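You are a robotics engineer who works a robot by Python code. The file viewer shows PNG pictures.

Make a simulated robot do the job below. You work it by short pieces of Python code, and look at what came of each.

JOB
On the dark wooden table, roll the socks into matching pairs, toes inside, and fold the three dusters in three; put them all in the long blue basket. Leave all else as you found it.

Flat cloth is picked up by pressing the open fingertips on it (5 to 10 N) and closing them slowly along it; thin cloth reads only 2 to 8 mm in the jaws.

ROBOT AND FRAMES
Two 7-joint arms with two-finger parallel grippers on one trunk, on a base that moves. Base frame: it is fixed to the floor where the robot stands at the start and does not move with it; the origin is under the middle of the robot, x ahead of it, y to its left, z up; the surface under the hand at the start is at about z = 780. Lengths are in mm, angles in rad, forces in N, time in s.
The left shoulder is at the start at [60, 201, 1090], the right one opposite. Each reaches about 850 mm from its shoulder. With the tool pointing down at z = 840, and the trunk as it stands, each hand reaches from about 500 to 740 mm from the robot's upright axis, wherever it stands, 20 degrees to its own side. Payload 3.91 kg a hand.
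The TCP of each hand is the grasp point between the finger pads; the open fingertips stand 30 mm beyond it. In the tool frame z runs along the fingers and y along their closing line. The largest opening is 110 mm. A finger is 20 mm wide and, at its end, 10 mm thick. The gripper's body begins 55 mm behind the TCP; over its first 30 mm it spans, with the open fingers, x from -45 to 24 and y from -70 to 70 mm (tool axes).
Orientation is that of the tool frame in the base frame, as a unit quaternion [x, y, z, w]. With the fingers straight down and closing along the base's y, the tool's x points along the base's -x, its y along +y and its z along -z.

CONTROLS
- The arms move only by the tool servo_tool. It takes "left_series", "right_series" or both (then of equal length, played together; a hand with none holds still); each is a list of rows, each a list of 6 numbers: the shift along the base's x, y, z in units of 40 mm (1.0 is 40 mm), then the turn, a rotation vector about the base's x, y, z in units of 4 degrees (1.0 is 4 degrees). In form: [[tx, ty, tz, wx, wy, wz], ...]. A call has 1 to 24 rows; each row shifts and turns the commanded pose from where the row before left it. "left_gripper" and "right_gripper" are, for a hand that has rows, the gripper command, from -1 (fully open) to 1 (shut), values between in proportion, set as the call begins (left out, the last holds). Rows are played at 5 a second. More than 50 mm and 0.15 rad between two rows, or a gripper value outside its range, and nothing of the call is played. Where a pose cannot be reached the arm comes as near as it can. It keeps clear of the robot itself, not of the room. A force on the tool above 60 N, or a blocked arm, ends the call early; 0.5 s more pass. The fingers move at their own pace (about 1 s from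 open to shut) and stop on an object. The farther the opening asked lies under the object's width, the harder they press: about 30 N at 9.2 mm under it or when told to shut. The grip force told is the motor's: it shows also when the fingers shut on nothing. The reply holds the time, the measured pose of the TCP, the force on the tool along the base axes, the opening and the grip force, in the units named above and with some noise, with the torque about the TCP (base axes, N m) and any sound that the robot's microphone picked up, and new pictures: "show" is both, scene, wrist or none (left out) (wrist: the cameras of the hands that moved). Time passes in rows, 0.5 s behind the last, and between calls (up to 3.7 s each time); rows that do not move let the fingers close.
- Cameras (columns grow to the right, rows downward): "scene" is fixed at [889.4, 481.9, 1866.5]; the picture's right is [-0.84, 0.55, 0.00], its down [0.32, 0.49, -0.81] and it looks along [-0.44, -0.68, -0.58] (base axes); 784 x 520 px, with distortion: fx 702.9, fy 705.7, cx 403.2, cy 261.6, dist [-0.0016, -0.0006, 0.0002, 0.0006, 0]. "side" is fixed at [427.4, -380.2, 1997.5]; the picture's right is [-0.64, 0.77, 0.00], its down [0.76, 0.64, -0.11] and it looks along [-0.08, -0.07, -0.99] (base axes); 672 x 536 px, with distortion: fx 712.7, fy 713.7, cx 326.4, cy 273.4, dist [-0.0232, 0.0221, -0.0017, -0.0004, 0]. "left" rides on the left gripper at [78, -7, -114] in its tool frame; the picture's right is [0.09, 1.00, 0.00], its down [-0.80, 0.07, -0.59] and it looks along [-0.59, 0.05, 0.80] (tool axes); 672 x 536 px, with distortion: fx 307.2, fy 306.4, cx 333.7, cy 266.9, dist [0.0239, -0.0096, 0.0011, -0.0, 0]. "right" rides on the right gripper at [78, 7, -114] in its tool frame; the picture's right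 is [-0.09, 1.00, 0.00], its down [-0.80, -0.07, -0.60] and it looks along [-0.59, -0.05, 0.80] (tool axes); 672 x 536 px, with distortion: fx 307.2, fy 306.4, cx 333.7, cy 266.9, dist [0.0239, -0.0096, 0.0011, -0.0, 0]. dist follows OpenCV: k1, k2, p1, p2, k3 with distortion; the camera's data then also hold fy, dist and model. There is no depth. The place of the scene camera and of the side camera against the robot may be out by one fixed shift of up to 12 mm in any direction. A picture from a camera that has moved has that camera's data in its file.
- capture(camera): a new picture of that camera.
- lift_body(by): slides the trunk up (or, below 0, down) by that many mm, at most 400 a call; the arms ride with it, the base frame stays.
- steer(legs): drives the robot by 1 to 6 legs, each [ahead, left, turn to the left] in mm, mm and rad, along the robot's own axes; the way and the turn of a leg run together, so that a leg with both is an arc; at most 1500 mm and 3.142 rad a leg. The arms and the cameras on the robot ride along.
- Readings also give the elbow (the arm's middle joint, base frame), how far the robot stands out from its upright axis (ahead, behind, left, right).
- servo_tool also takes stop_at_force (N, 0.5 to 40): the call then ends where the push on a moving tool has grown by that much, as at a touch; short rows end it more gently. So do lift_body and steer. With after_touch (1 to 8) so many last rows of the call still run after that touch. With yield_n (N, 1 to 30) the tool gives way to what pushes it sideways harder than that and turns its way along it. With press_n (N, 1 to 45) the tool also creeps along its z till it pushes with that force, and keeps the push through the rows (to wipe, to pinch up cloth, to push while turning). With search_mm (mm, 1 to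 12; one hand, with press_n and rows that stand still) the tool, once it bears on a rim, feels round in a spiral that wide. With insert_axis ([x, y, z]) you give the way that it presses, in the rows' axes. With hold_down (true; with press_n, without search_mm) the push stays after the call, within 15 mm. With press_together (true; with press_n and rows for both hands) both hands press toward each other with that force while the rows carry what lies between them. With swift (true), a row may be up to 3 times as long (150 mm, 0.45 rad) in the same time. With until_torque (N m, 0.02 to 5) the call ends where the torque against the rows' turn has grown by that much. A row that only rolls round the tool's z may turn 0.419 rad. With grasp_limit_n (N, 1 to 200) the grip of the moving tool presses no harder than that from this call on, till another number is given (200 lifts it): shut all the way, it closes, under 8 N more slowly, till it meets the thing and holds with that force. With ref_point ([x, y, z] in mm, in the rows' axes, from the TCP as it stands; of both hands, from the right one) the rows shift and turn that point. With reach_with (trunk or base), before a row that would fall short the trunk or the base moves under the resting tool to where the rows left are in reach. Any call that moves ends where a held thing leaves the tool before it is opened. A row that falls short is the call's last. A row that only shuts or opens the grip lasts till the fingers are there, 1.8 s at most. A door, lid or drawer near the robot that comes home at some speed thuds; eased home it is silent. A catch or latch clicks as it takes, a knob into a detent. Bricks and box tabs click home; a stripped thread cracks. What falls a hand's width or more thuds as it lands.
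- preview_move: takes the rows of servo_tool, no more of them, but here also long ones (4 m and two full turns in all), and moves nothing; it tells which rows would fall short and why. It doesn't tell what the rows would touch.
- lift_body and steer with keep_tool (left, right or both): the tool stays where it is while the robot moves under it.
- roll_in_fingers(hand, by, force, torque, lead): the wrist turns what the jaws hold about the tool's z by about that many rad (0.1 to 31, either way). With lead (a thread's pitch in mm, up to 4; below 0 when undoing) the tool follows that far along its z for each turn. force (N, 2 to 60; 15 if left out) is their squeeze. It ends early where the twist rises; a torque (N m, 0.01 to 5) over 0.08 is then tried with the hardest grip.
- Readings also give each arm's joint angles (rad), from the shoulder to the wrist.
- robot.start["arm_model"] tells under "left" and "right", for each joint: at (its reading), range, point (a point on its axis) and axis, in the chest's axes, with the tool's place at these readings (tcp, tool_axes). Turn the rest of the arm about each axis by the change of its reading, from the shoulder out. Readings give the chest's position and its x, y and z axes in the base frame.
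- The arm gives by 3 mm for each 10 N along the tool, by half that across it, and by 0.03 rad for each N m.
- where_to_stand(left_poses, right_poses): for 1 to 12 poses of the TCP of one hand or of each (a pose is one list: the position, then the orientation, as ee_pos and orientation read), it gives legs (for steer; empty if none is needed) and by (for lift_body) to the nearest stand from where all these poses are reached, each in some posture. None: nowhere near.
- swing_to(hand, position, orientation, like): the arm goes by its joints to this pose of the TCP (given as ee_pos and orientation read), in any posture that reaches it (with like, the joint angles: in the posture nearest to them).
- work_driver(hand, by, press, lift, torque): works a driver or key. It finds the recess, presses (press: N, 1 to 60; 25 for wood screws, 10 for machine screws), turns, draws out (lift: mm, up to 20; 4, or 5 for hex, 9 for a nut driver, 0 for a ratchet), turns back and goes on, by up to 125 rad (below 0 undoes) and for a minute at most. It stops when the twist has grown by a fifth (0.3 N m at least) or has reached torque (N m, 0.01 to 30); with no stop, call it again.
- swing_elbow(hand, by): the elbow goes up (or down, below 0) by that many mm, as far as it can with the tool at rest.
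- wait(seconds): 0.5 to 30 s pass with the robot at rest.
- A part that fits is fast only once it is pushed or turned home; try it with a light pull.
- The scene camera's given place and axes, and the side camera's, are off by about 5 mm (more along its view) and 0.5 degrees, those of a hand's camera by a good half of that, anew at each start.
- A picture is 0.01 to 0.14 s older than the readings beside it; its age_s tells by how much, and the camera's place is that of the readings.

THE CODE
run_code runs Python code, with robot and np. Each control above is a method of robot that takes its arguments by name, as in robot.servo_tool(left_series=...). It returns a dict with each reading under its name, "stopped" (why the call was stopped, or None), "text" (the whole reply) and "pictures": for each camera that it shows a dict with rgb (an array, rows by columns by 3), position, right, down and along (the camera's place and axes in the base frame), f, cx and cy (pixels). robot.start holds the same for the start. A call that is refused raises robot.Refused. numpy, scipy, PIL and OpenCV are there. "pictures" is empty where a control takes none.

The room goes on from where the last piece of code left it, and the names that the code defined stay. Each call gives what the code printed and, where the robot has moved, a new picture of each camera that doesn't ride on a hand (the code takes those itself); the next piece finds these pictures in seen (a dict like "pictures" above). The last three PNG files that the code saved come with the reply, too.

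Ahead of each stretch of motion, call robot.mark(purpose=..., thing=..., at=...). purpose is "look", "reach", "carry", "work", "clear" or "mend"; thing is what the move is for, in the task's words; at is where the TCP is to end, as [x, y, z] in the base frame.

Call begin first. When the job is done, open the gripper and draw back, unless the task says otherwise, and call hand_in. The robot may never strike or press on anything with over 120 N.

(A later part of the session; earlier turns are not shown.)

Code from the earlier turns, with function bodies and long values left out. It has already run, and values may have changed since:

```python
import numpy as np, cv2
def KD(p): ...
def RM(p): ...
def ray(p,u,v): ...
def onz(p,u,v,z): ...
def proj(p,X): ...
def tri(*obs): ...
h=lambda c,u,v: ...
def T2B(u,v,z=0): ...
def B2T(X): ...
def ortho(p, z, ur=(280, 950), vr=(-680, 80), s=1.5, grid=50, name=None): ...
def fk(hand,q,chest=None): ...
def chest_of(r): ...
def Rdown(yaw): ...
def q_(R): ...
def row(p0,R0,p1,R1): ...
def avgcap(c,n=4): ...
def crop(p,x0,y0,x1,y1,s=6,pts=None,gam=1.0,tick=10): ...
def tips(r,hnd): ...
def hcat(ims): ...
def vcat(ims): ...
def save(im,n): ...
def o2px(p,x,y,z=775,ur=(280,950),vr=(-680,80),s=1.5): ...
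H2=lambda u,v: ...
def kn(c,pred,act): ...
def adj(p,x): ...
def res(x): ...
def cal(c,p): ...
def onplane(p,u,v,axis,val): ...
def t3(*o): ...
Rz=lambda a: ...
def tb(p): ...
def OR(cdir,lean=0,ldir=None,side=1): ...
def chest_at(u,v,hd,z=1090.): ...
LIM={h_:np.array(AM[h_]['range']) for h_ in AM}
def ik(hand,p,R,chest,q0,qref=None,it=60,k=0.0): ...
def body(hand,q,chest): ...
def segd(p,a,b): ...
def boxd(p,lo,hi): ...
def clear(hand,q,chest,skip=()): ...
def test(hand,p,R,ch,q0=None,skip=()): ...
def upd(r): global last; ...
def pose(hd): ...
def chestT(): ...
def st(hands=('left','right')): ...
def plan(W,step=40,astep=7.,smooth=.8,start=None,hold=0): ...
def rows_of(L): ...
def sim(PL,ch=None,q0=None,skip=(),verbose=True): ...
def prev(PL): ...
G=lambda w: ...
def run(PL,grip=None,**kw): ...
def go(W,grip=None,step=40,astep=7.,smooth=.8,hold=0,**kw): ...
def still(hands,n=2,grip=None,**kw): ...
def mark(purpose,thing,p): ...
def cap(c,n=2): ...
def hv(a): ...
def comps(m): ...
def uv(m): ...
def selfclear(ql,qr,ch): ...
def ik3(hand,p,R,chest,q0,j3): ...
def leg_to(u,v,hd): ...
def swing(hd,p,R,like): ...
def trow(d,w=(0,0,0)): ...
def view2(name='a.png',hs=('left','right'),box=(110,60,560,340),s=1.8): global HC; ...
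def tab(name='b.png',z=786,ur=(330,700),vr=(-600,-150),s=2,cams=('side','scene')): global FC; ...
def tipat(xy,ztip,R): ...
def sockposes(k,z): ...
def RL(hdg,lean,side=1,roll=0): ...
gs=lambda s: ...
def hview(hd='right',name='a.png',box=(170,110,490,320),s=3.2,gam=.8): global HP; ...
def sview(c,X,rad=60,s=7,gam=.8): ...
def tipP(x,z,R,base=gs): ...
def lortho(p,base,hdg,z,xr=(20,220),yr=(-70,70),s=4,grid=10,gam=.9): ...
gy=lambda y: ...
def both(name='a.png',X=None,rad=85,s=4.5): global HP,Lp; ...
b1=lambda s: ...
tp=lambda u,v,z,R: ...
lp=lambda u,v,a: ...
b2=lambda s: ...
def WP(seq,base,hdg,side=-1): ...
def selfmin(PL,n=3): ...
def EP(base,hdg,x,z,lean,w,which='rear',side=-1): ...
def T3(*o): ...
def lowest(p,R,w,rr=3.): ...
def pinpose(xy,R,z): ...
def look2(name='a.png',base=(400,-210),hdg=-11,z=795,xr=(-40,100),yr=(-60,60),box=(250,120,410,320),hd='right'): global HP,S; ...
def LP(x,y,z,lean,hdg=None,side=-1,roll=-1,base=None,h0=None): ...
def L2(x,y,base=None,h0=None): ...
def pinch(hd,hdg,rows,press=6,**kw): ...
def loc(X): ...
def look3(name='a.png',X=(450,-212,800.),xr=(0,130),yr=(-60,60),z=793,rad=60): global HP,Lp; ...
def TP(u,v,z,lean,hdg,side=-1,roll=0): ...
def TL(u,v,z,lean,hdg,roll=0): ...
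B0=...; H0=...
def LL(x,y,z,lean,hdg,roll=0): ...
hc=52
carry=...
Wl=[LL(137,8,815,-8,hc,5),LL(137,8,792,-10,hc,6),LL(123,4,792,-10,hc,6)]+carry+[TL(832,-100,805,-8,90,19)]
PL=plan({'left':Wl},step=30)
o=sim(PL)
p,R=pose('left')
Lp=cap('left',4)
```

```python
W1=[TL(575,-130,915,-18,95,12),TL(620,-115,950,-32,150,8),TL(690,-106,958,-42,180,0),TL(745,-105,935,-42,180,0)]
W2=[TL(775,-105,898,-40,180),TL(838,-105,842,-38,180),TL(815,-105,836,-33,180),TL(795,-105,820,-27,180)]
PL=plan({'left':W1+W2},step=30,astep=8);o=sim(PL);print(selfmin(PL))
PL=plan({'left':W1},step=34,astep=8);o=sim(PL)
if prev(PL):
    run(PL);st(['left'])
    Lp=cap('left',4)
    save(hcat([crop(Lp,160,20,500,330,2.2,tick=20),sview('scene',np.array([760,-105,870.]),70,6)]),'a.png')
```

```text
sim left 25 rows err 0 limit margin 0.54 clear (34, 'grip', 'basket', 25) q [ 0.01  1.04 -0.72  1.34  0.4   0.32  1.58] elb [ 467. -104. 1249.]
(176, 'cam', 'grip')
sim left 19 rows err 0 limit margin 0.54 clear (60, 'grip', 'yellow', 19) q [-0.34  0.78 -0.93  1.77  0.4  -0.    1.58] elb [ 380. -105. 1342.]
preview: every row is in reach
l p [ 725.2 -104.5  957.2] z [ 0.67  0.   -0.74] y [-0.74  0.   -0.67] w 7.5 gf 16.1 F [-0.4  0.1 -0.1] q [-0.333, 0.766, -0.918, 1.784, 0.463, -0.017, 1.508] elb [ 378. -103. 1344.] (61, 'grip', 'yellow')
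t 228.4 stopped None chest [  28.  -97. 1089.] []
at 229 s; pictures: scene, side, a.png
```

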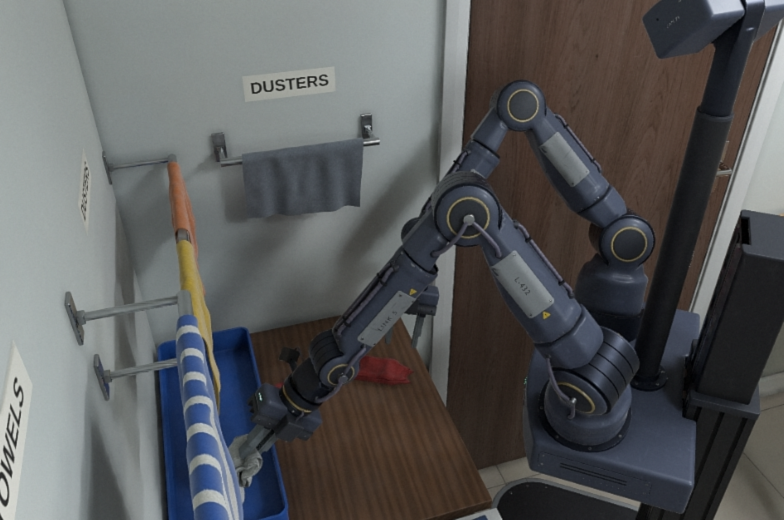

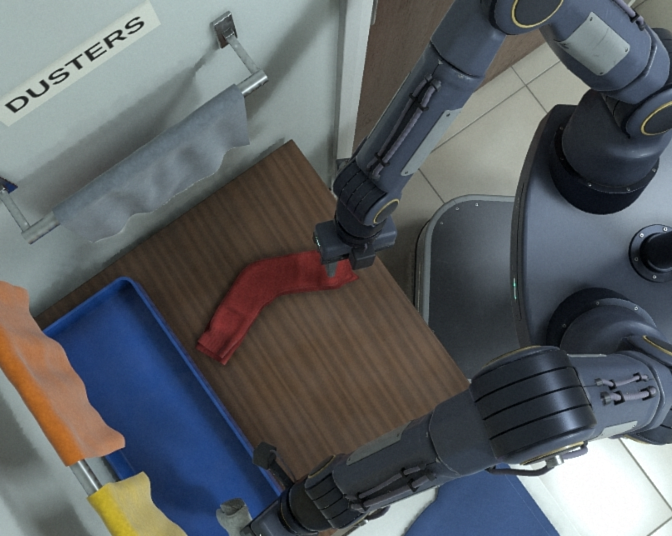

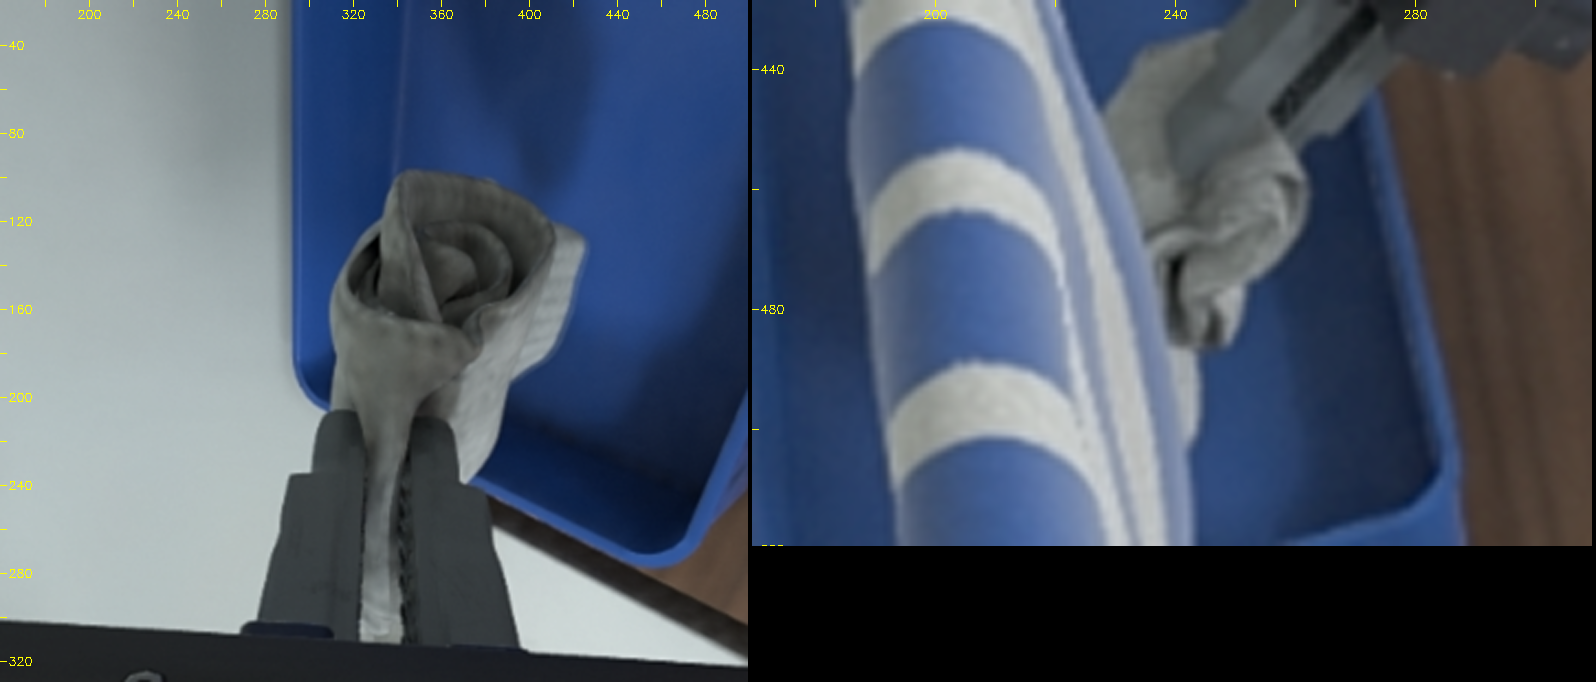

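```python
for vv in(-135,-125,-115): print('cuff',onplane(Lp,425,128,1,vv).round())
SC=cap('scene',2)
for vv in(-80,-70,-90): print('scene cuff',onplane(SC,244,503,1,vv).round())
print('floor edge far',onplane(Lp,343,40,2,784).round(),onplane(Lp,338,100,2,784).round())
print('floor edge left',onplane(Lp,395,198,2,784).round(),onplane(Lp,440,213,2,784).round())
print('rim',onplane(Lp,293,100,2,838).round(),onplane(Lp,400,250,2,838).round())
```

```text
cuff [ 767. -135.  812.]
cuff [ 791. -125.  763.]
cuff [ 815. -115.  714.]
scene cuff [761. -80. 846.]
scene cuff [761. -70. 860.]
scene cuff [761. -90. 833.]
floor edge far [ 880. -182.  784.] [ 880. -134.  784.]
floor edge left [794. -61. 784.] [745. -64. 784.]
rim [ 887. -136.  838.] [750. -44. 838.]
at 229 s; pictures: none, as the robot has not moved
```

```python
W=[TL(758,-110,903,-41,180),TL(795,-112,872,-38,180),TL(826,-112,846,-34,180)]
PL=plan({'left':W},step=18,astep=8,smooth=.5);o=sim(PL)
run(PL);st(['left'])
Lp=cap('left',4)
save(hcat([crop(Lp,220,60,500,330,2.6,tick=20),lortho(Lp,(800,-112),0,790,(-70,90),(-70,70),5)]),'a.png')
```

```text
sim left 8 rows err 0 limit margin 0.87 clear (42, 'wristj', 'yellow', 8) q [-0.02  1.05 -0.78  1.31  0.48  0.25  1.54] elb [ 462. -115. 1248.]
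l p [ 809.4 -111.7  870.9] z [ 0.56  0.   -0.83] y [-0.83 -0.   -0.56] w 7.5 gf 16.5 F [-0.3  0.3 -0.2] q [-0.021, 1.047, -0.787, 1.309, 0.49, 0.251, 1.527] elb [ 459. -115. 1250.] (41, 'wristj', 'yellow')
t 230.8 stopped None chest [  28.  -97. 1089.] []
at 231 s; pictures: scene, side, a.png
```

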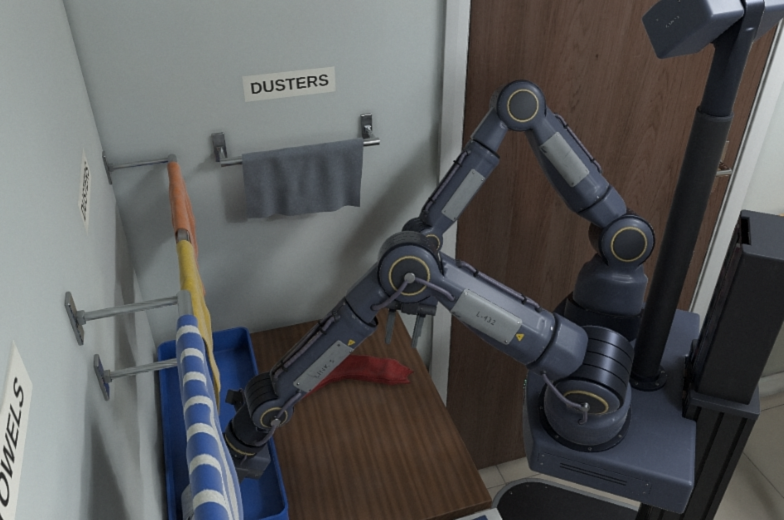

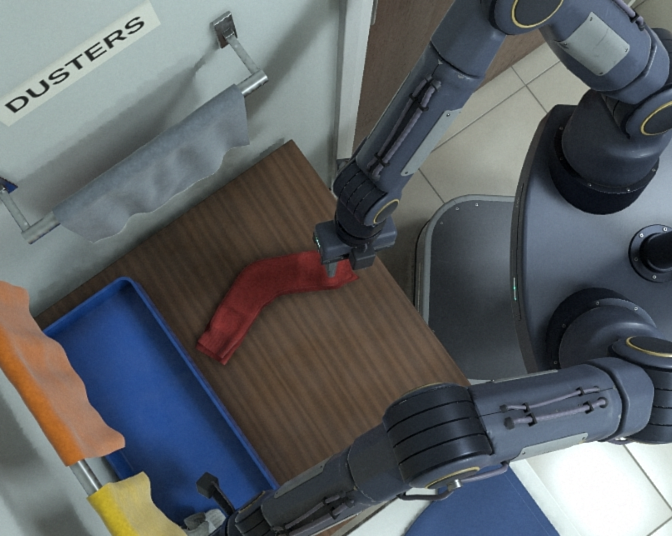

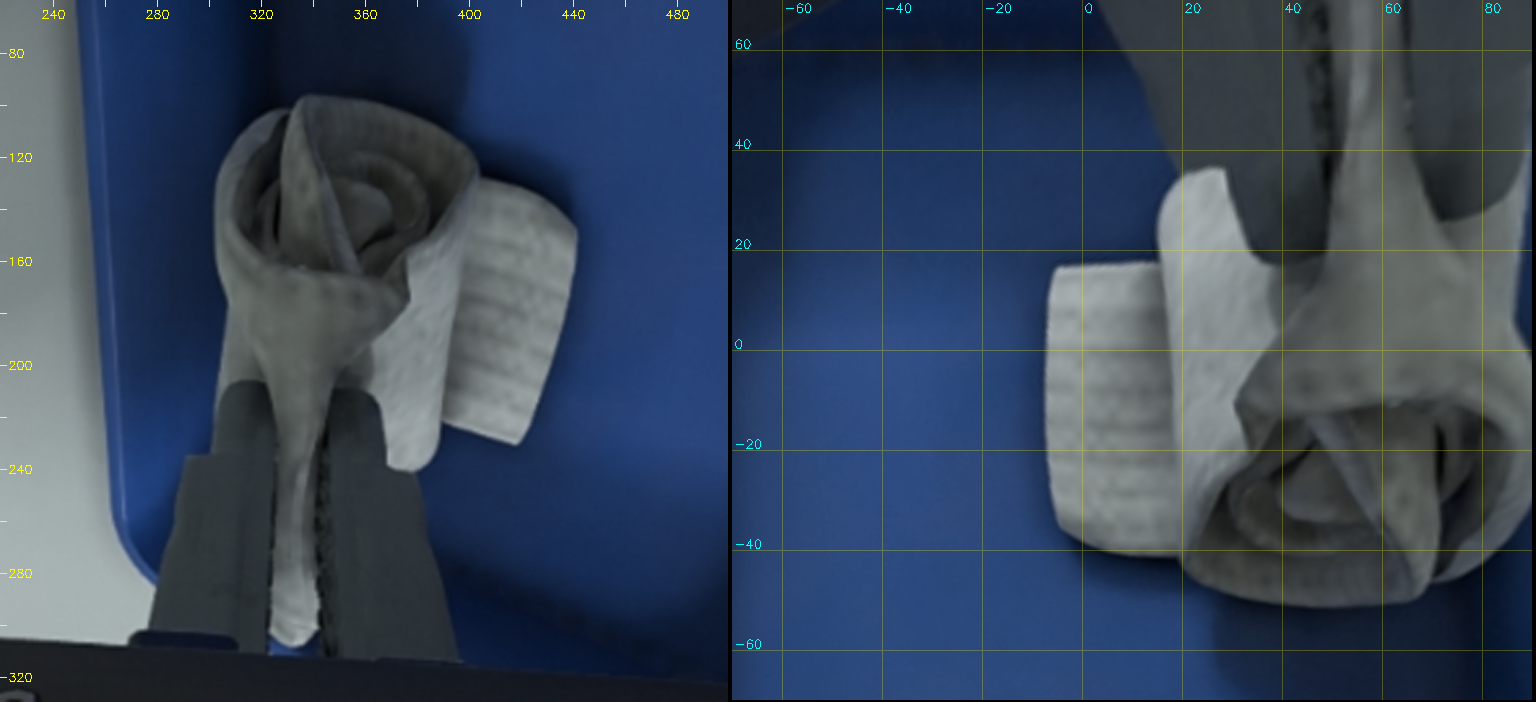

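```python
W=[TL(810,-112,836,-33,180),TL(797,-112,825,-31,180),TL(788,-112,813,-28,180)]
PL=plan({'left':W},step=12,astep=8,smooth=.5);o=sim(PL)
b=(788,-112)
seq=[(1,814,-24,18),(3,814,-19,32),(5,815,-15,44),(5,828,-16,44),(8,848,-20,44),(20,872,-26,44)]
L=[W[-1]]+[EP(b,180,x,z,l,w,'rear',1) for x,z,l,w in seq]
sim({'left':L},q0=o)
run(PL);st(['left'])
Lp=cap('left',4);a=crop(Lp,220,60,500,330,2.6,tick=20)
mark('clear','grey sock roll: let go in the basket',L[-1][0])
L[0]=pose('left');run({'left':L},{'left':44});st(['left'])
Lp=cap('left',4)
save(hcat([a,lortho(Lp,(800,-112),0,795,(-70,90),(-70,70),5)]),'a.png')
```

```text
sim left 6 rows err 0 limit margin 1.0 clear (25, 'grip', 'basket', 6) q [-0.02  1.06 -0.75  1.38  0.49  0.27  1.52] elb [ 463. -116. 1246.]
sim left 6 rows err 0 limit margin 0.99 clear (25, 'grip', 'basket', 0) q [-0.16  0.92 -0.83  1.54  0.46  0.32  1.54] elb [ 426. -115. 1296.]
l p [ 773.3 -112.1  839.7] z [ 0.47 -0.01 -0.88] y [-0.88  0.   -0.47] w 7.5 gf 16.2 F [-0.2  0.1  0.1] q [-0.014, 1.045, -0.74, 1.388, 0.496, 0.26, 1.506] elb [ 461. -113. 1250.] (26, 'grip', 'basket')
t 236.7 stopped None chest [  28.  -97. 1089.] []
l p [ 735.5 -112.2  889.3] z [ 0.44  0.   -0.9 ] y [-0.9  -0.   -0.44] w 44.4 gf 0.0 F [-0.2 -0.1  0.3] q [-0.15, 0.911, -0.815, 1.538, 0.407, 0.323, 1.583] elb [ 426. -112. 1298.] (66, 'wristj', 'yellow')
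t 238.5 stopped None chest [  28.  -97. 1089.] []
at 238 s; pictures: scene, side, a.png
```

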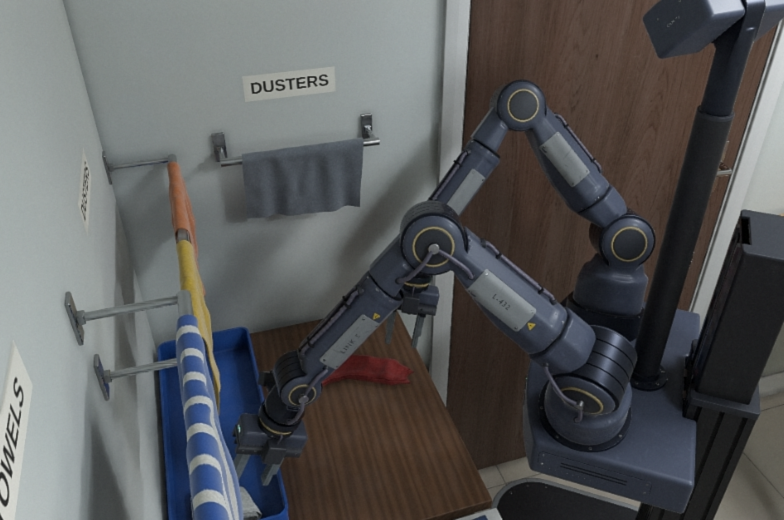

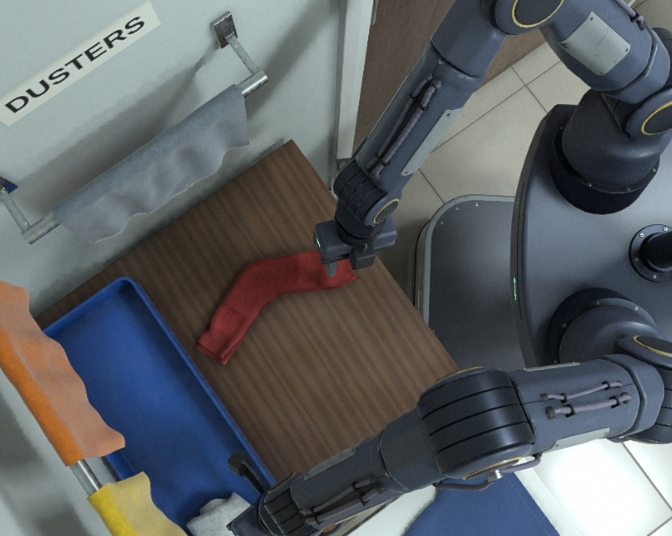

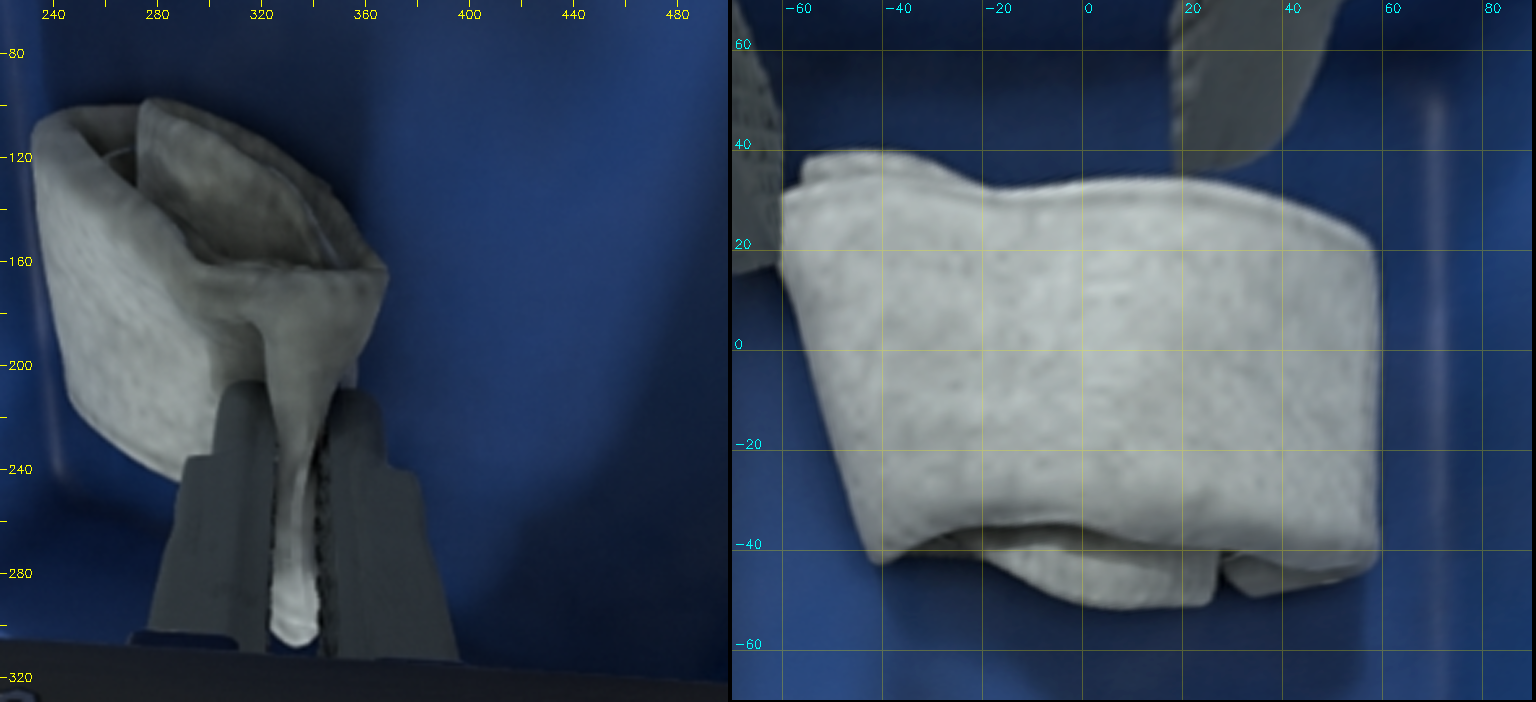

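```python
hc=192
Wl=[TL(762,-115,835,-14,hc),TL(762,-115,797,-12,hc)]
PL=plan({'left':Wl},step=[22,14],smooth=.5);sim(PL)
mark('mend','grey sock roll: snug up the last wrap',Wl[-1][0])
run(PL)
still(['left'],5,press_n=6);st(['left'])
Lp=cap('left',4)
save(hcat([crop(Lp,180,60,460,330,2.6,tick=20),lortho(Lp,(800,-112),0,795,(-90,80),(-70,70),5)]),'a.png')
```

```text
sim left 7 rows err 0 limit margin 0.91 clear (22, 'wristj', 'yellow', 4) q [-0.01  1.15 -0.84  1.18  0.48  0.7   1.8 ] elb [ 469. -130. 1219.]
l p [ 756.  -116.2  822.2] z [ 0.21  0.04 -0.98] y [-0.95 -0.21 -0.22] w 44.5 gf 0.7 F [ 0.  -0.1  3.2] q [-0.005, 1.148, -0.829, 1.19, 0.485, 0.675, 1.798] elb [ 468. -129. 1220.] (28, 'grip', 'basket')
t 241.8 stopped None chest [  28.  -97. 1089.] []
at 242 s; pictures: scene, side, a.png
```

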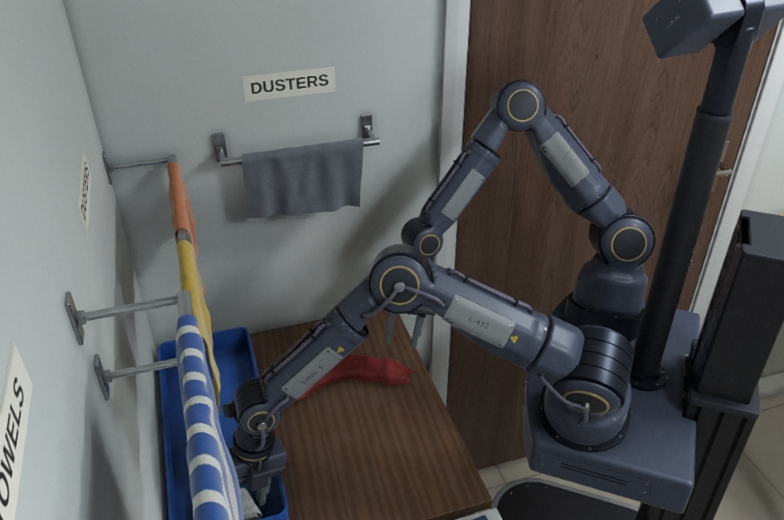

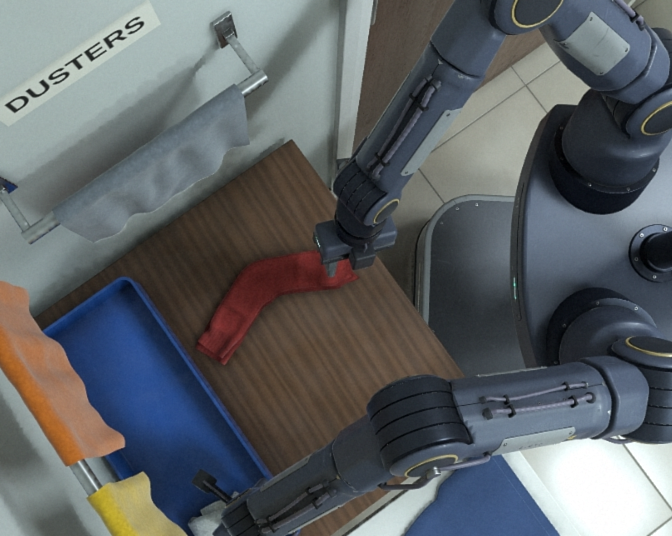

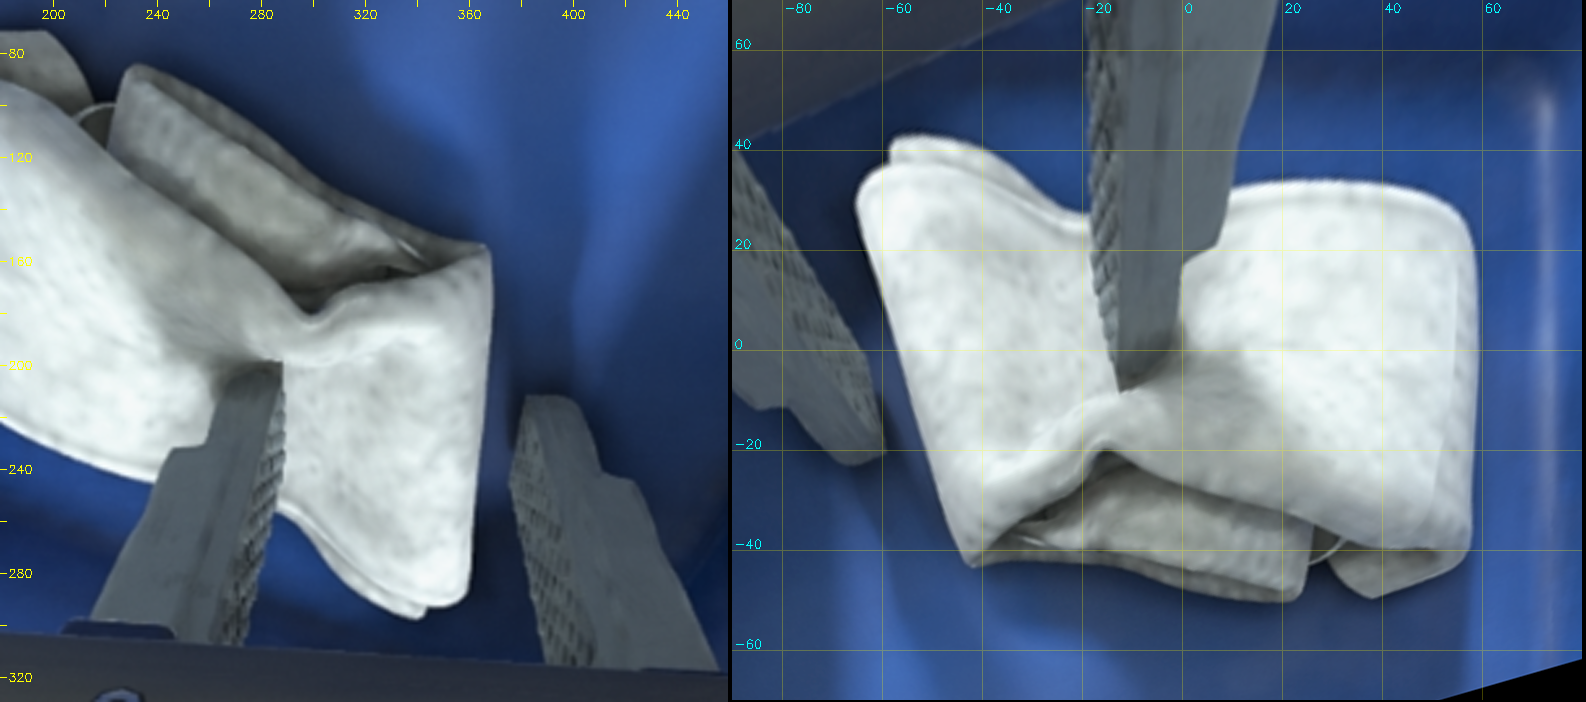

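```python
still(['left'],2,press_n=7)
pinch('left',hc,[-5,-7,-6,0,0],7);st(['left'])
W=[TL(784,-112,815,-17,190),TL(800,-112,840,-27,186),TL(822,-112,852,-36,183)]
PL=plan({'left':W},step=15,astep=8,smooth=.5);o=sim(PL)
run(PL);st(['left'])
Lp=cap('left',4)
save(hcat([crop(Lp,220,60,500,330,2.6,tick=20),lortho(Lp,(800,-112),0,790,(-70,90),(-70,70),5)]),'a.png')
```

```text
l p [ 773.9 -112.6  823.2] z [ 0.2   0.04 -0.98] y [-0.96 -0.2  -0.21] w 6.5 gf 30.2 F [-1.1 -0.6  6.1] q [0.038, 1.176, -0.834, 1.089, 0.478, 0.74, 1.806] elb [ 476. -124. 1207.] (29, 'grip', 'basket')
t 243.6 stopped None chest [  27.  -97. 1089.] []
sim left 6 rows err 0 limit margin 0.88 clear (28, 'grip', 'basket', 0) q [-0.07  1.06 -0.83  1.35  0.45  0.21  1.64] elb [ 453. -127. 1252.]
l p [ 804.5 -112.4  873.7] z [ 0.59  0.03 -0.81] y [-0.81 -0.04 -0.59] w 6.3 gf 30.1 F [-0.4  0.2 -0.1] q [-0.063, 1.054, -0.817, 1.353, 0.45, 0.197, 1.637] elb [ 452. -125. 1253.] (49, 'grip', 'basket')
t 245.3 stopped None chest [  28.  -97. 1089.] []
at 246 s; pictures: scene, side, a.png
```

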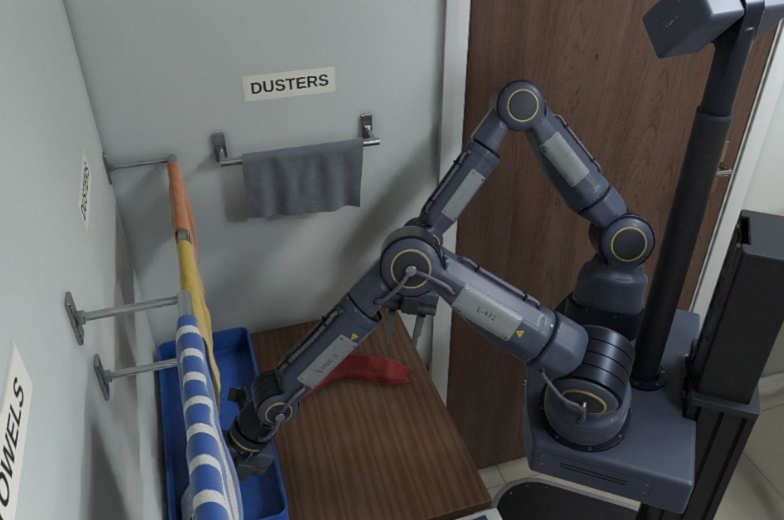

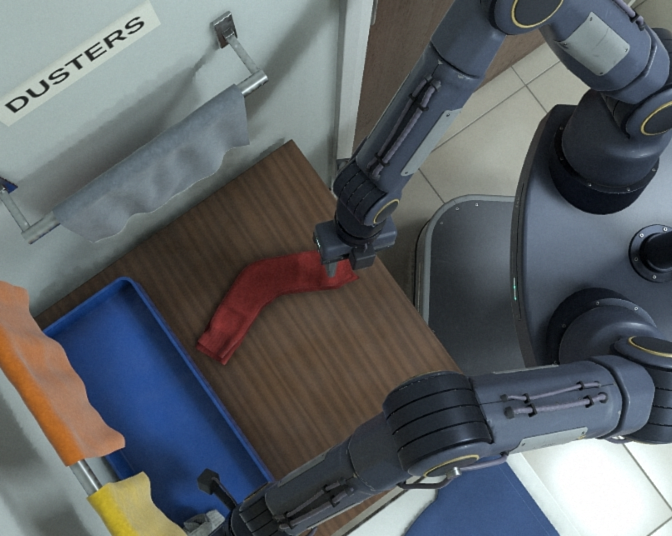

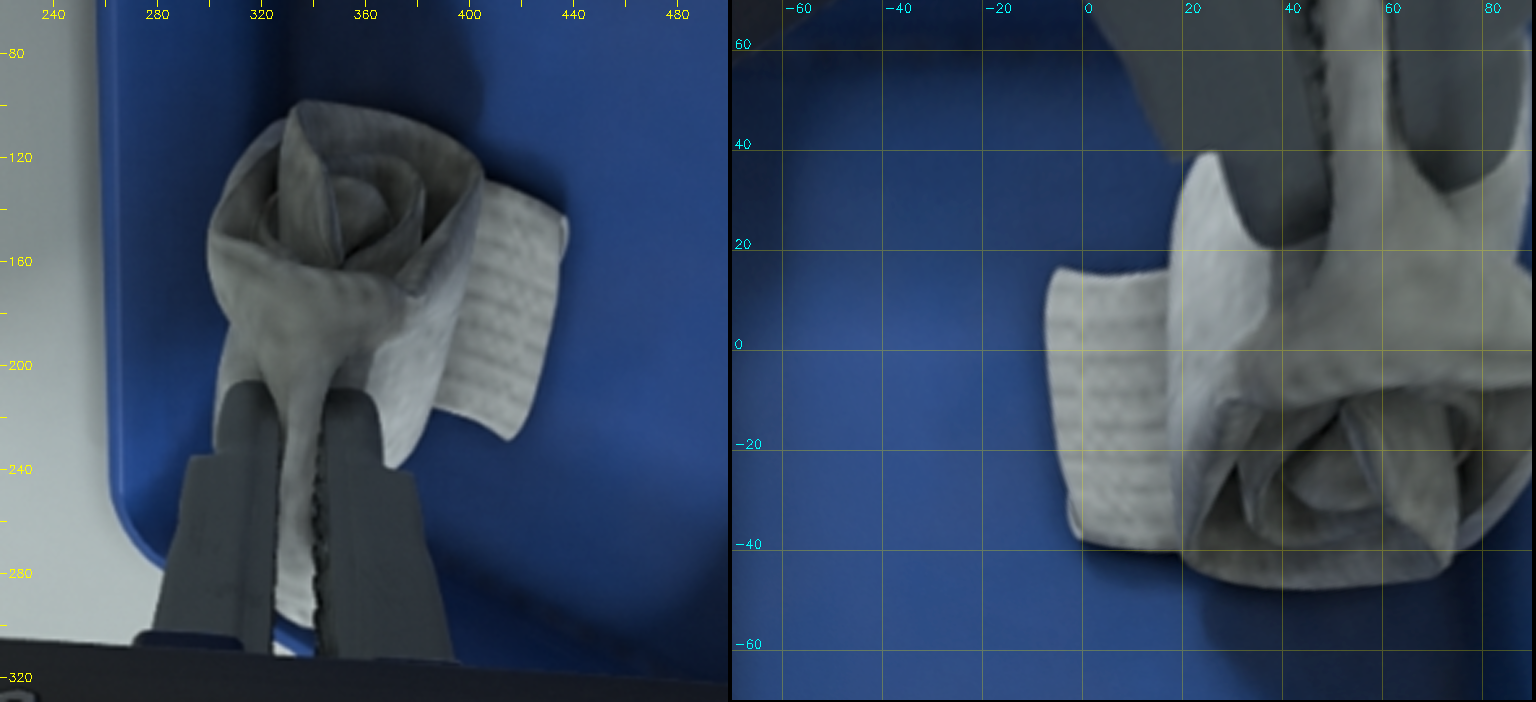

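```python
W=[TL(817,-112,835,-31,185),TL(813,-112,819,-26,188),TL(811,-112,805,-21,190)]
PL=plan({'left':W},step=12,astep=8,smooth=.5);o=sim(PL)
run(PL);st(['left'])
Lp=cap('left',4)
save(hcat([crop(Lp,200,60,480,330,2.6,tick=20),lortho(Lp,(800,-112),0,795,(-70,90),(-70,70),5)]),'a.png')
```

```text
sim left 5 rows err 0 limit margin 0.87 clear (28, 'grip', 'basket', 5) q [ 0.01  1.19 -0.87  1.1   0.48  0.59  1.79] elb [ 474. -133. 1205.]
l p [ 800.7 -114.3  833.3] z [ 0.35  0.06 -0.93] y [-0.92 -0.16 -0.36] w 6.3 gf 30.2 F [-0.  -0.3  1. ] q [0.01, 1.185, -0.867, 1.105, 0.482, 0.59, 1.789] elb [ 472. -132. 1208.] (29, 'grip', 'basket')
t 247.2 stopped None chest [  28.  -97. 1089.] []
at 247 s; pictures: scene, side, a.png
```

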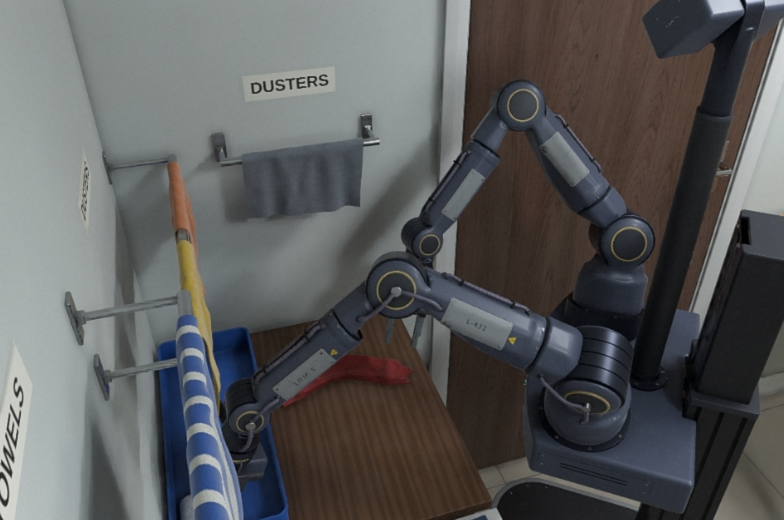

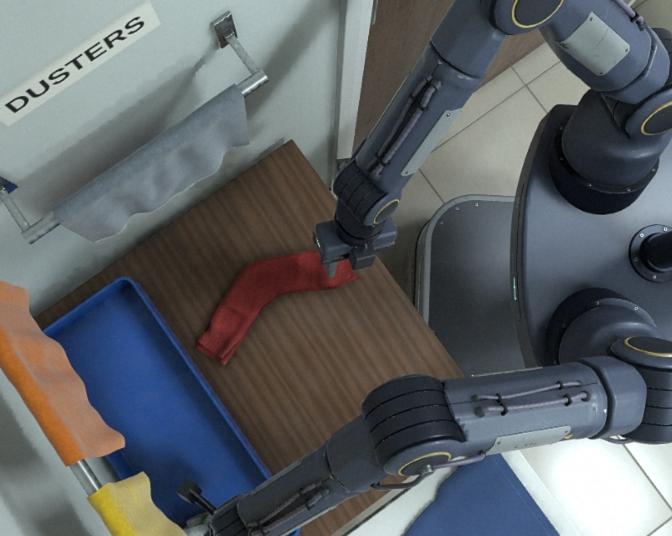

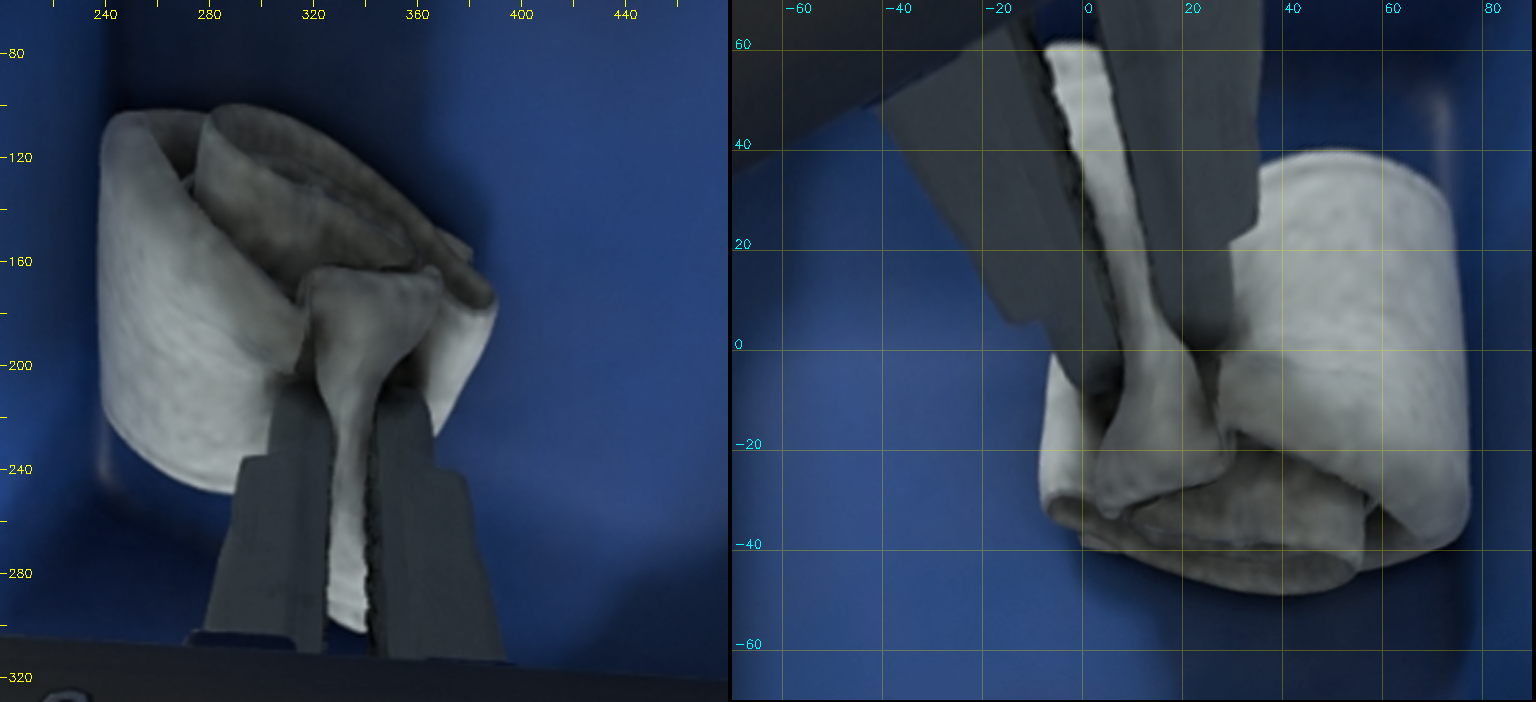

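```python
b=(811,-112)
seq=[(-2,807,-19,18),(-1,808,-18,32),(1,810,-17,44),(2,822,-19,44),(6,845,-24,44),(25,872,-30,44)]
L=[pose('left')]+[EP(b,190,x,z,l,w,'rear',1) for x,z,l,w in seq]
sim({'left':L})
mark('clear','grey sock roll: let go in the basket',L[-1][0])
run({'left':L},{'left':44});st(['left'])
Lp=cap('left',4)
save(hcat([crop(Lp,200,40,480,310,2.6,tick=20),lortho(Lp,(800,-112),0,798,(-70,90),(-70,70),5)]),'a.png')
```

```text
sim left 6 rows err 0 limit margin 0.87 clear (28, 'grip', 'basket', 0) q [-0.24  1.05 -0.96  1.47  0.47  0.33  1.81] elb [ 418. -157. 1271.]
l p [ 752.5 -121.8  887.7] z [ 0.49  0.08 -0.87] y [-0.85 -0.15 -0.5 ] w 44.4 gf 0.0 F [-0.3  0.5  0.2] q [-0.232, 1.035, -0.946, 1.478, 0.468, 0.323, 1.796] elb [ 416. -153. 1274.] (63, 'wristj', 'yellow')
t 248.9 stopped None chest [  28.  -97. 1089.] []
at 249 s; pictures: scene, side, a.png
```

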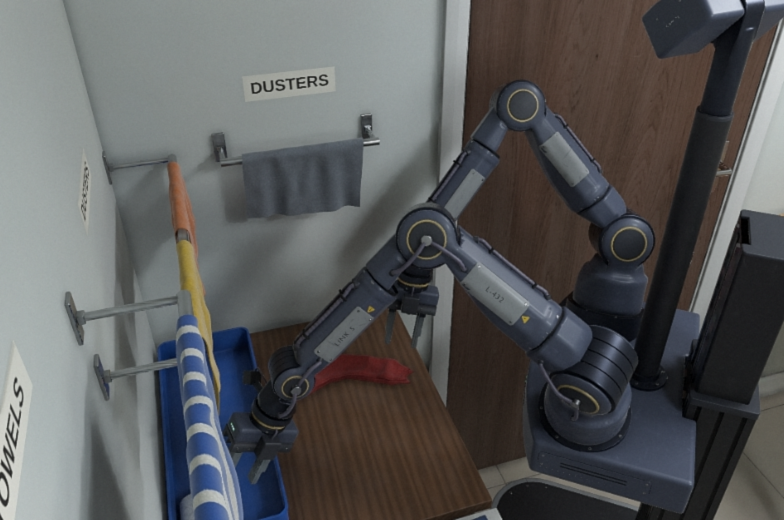

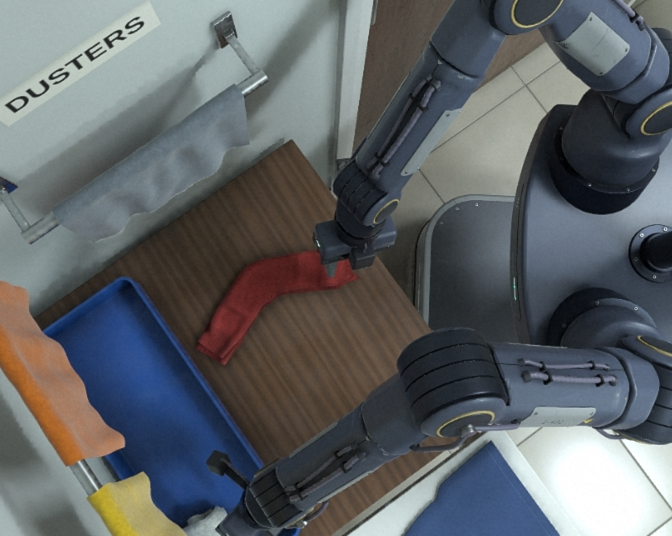

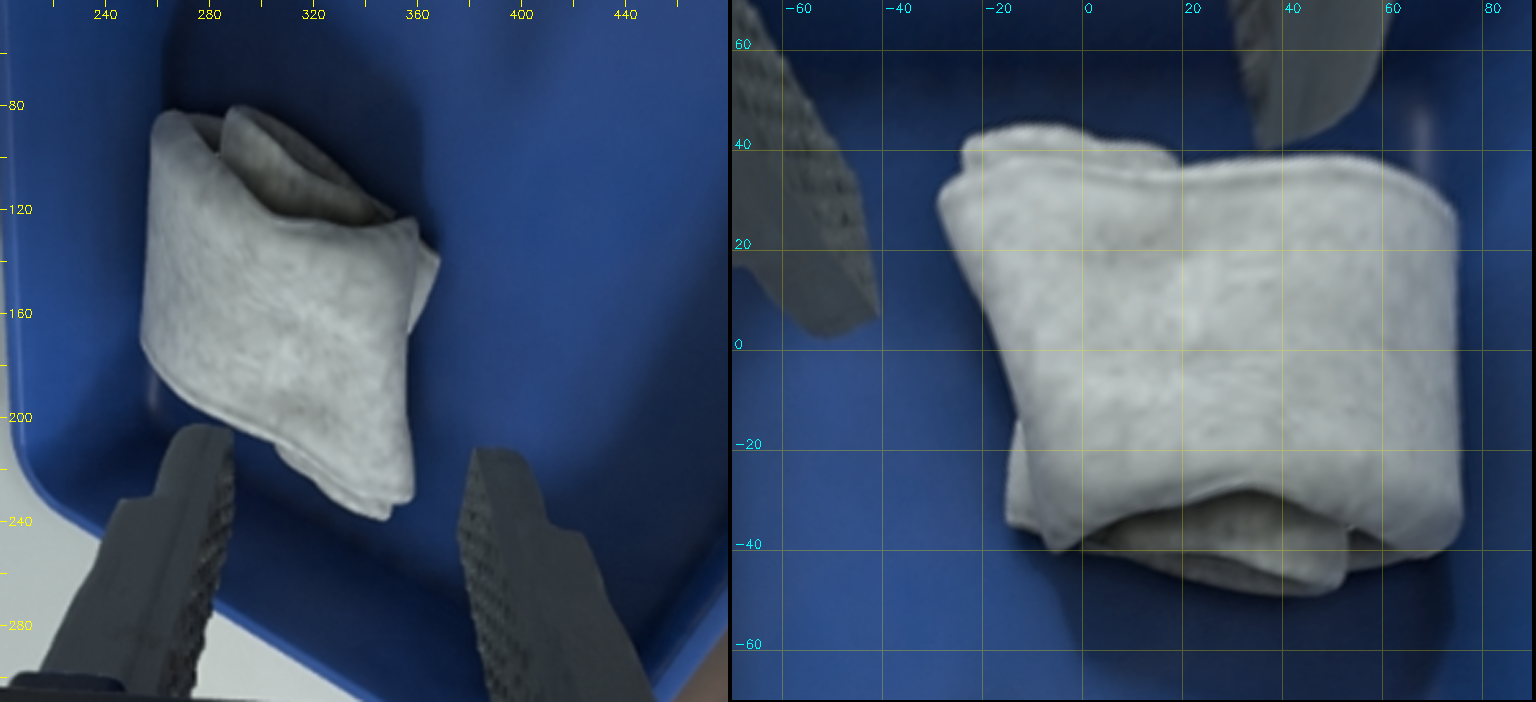

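```python
HP=cap('right',4);S=cap('side',4)
save(hcat([lortho(HP,(375,-338),-31,785,(-30,130),(-60,60),5),lortho(S,(375,-338),-31,785,(-30,130),(-60,60),5)]),'a.png')
print(LIM['right'].round(2).tolist())
```

```text
[[-2.25, 2.25], [-1.47, 2.06], [-2.57, 2.57], [0.03, 2.65], [-2.86, 2.86], [-2.01, 2.01], [-3.0, 3.0]]
at 249 s; pictures: a.png
```

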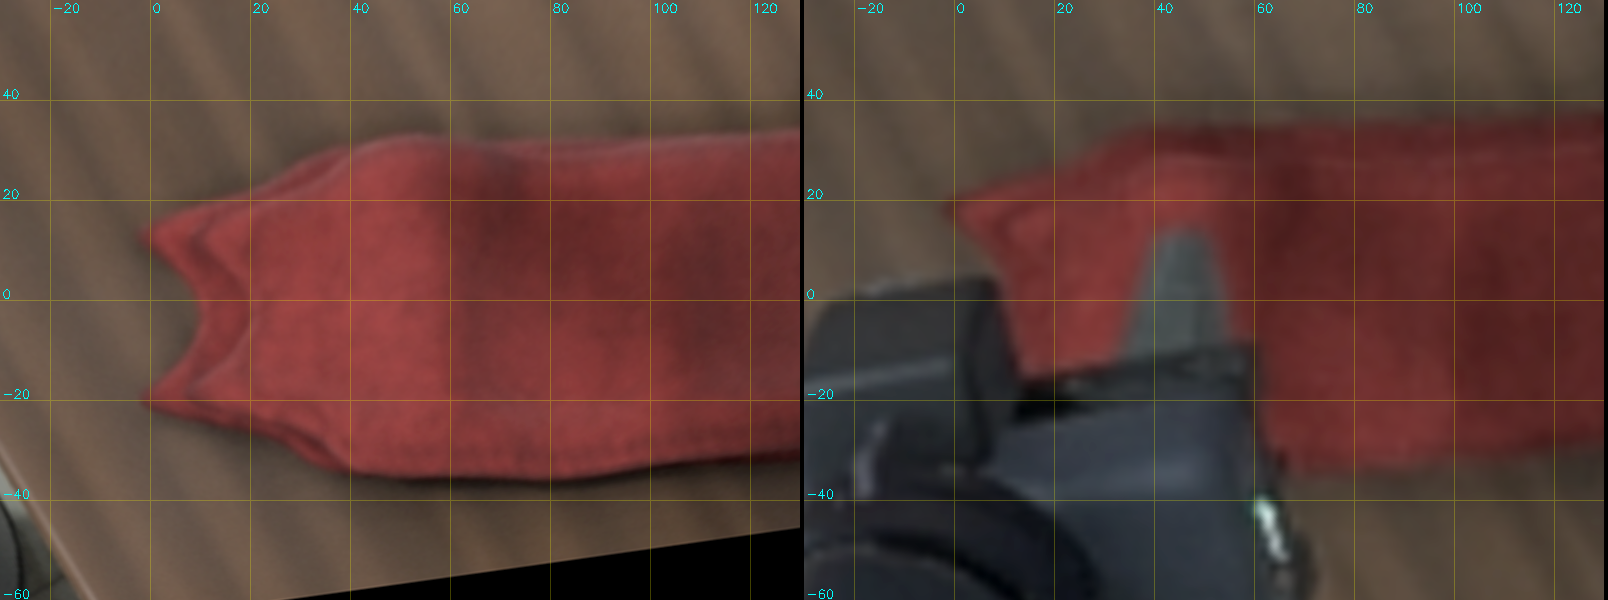

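```python
B0=(375,-338);H0=-31
c=L2(55,-1)
Wr=[TP(c[0]-6,c[1]+6,835,2,-29,-1,-4),TP(c[0],c[1],790,0,-31)]
Wl=[TL(680,-100,905,-30,165),TL(560,-15,905,-22,110)]
PL1=plan({'right':Wr,'left':Wl},step=[45,45],astep=8);o=sim(PL1);print(selfmin(PL1))
def TQ(u,v,z,lean,hdg,roll=0): return TL(u,v,z,lean,hdg,roll)   # same tool frame, heading reversed
lift=[TQ(445,-360,860,0,146),TQ(500,-310,960,0,120),TQ(545,-190,1050,6,88),TQ(548,-150,1045,8,80)]
lay=[TQ(538,-172,1020,6,78),TQ(488,-262,925,-8,90),TQ(492,-305,875,-22,103),TQ(518,-352,829,-36,112)]
fl=[TQ(512,-337,824,-39,111),TQ(502,-310,812,-38,108),TQ(496,-292,803,-35,105)]
PL=plan({'right':lift+lay+fl},step=36,start={'right':PL1['right'][-1]});
PL['left']=[PL1['left'][-1]]*len(PL['right'])
o2=sim(PL,q0=o)
```

```text
sim right 12 rows err 0 limit margin 0.85 clear (69, 'elbow', 'rwall', 0) q [-0.49  1.17 -0.08  1.47 -0.38  0.7  -0.93] elb [ 222. -388. 1264.]
sim left 12 rows err 0 limit margin 0.59 clear (63, 'wristj', 'yellow', 0) q [0.95 0.27 0.24 2.06 0.1  0.49 0.15] elb [ 352.  135. 1370.]
(175, 'elbow', 'wristj')
sim right 25 rows err 0 limit margin 0.43 clear (61, 'grip', 'table', 25) q [-1.13  1.51 -0.48  1.2  -0.43  0.83  0.34] elb [ 237. -161. 1212.]
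sim left 25 rows err 0 limit margin 0.59 clear (171, 'grip', 'towel', 0) q [0.95 0.27 0.24 2.06 0.1  0.49 0.15] elb [ 352.  135. 1370.]
at 249 s; pictures: none, as the robot has not moved
```

```python
mark('reach','red socks: toes',Wr[-1][0])
if prev(PL1):
    run(PL1,{'right':42,'left':33})
    still(['right'],5,press_n=7.5);st(['right','left'])
    hview('right','a.png',(220,130,440,310),4)
```

```text
preview: every row is in reach
r p [ 422.5 -366.3  813.2] z [ 0. -0. -1.] y [-0.86  0.52 -0.  ] w 41.7 gf 0.0 F [-0.5  0.5  7.8] q [-0.49, 1.183, -0.077, 1.468, -0.393, 0.682, -0.913] elb [ 223. -387. 1260.] (86, 'grip', 'table')
l p [555.8  -4.6 931.5] z [ 0.14 -0.35 -0.93] y [-0.32  0.87 -0.38] w 33.3 gf 0.0 F [-0.1 -0.  -0.1] q [0.908, 0.265, 0.194, 2.066, 0.138, 0.476, 0.126] elb [ 350.  131. 1372.] (172, 'grip', 'towel')
t 252.9 stopped None chest [  27.  -95. 1089.] []
at 253 s; pictures: scene, side, a.png
```

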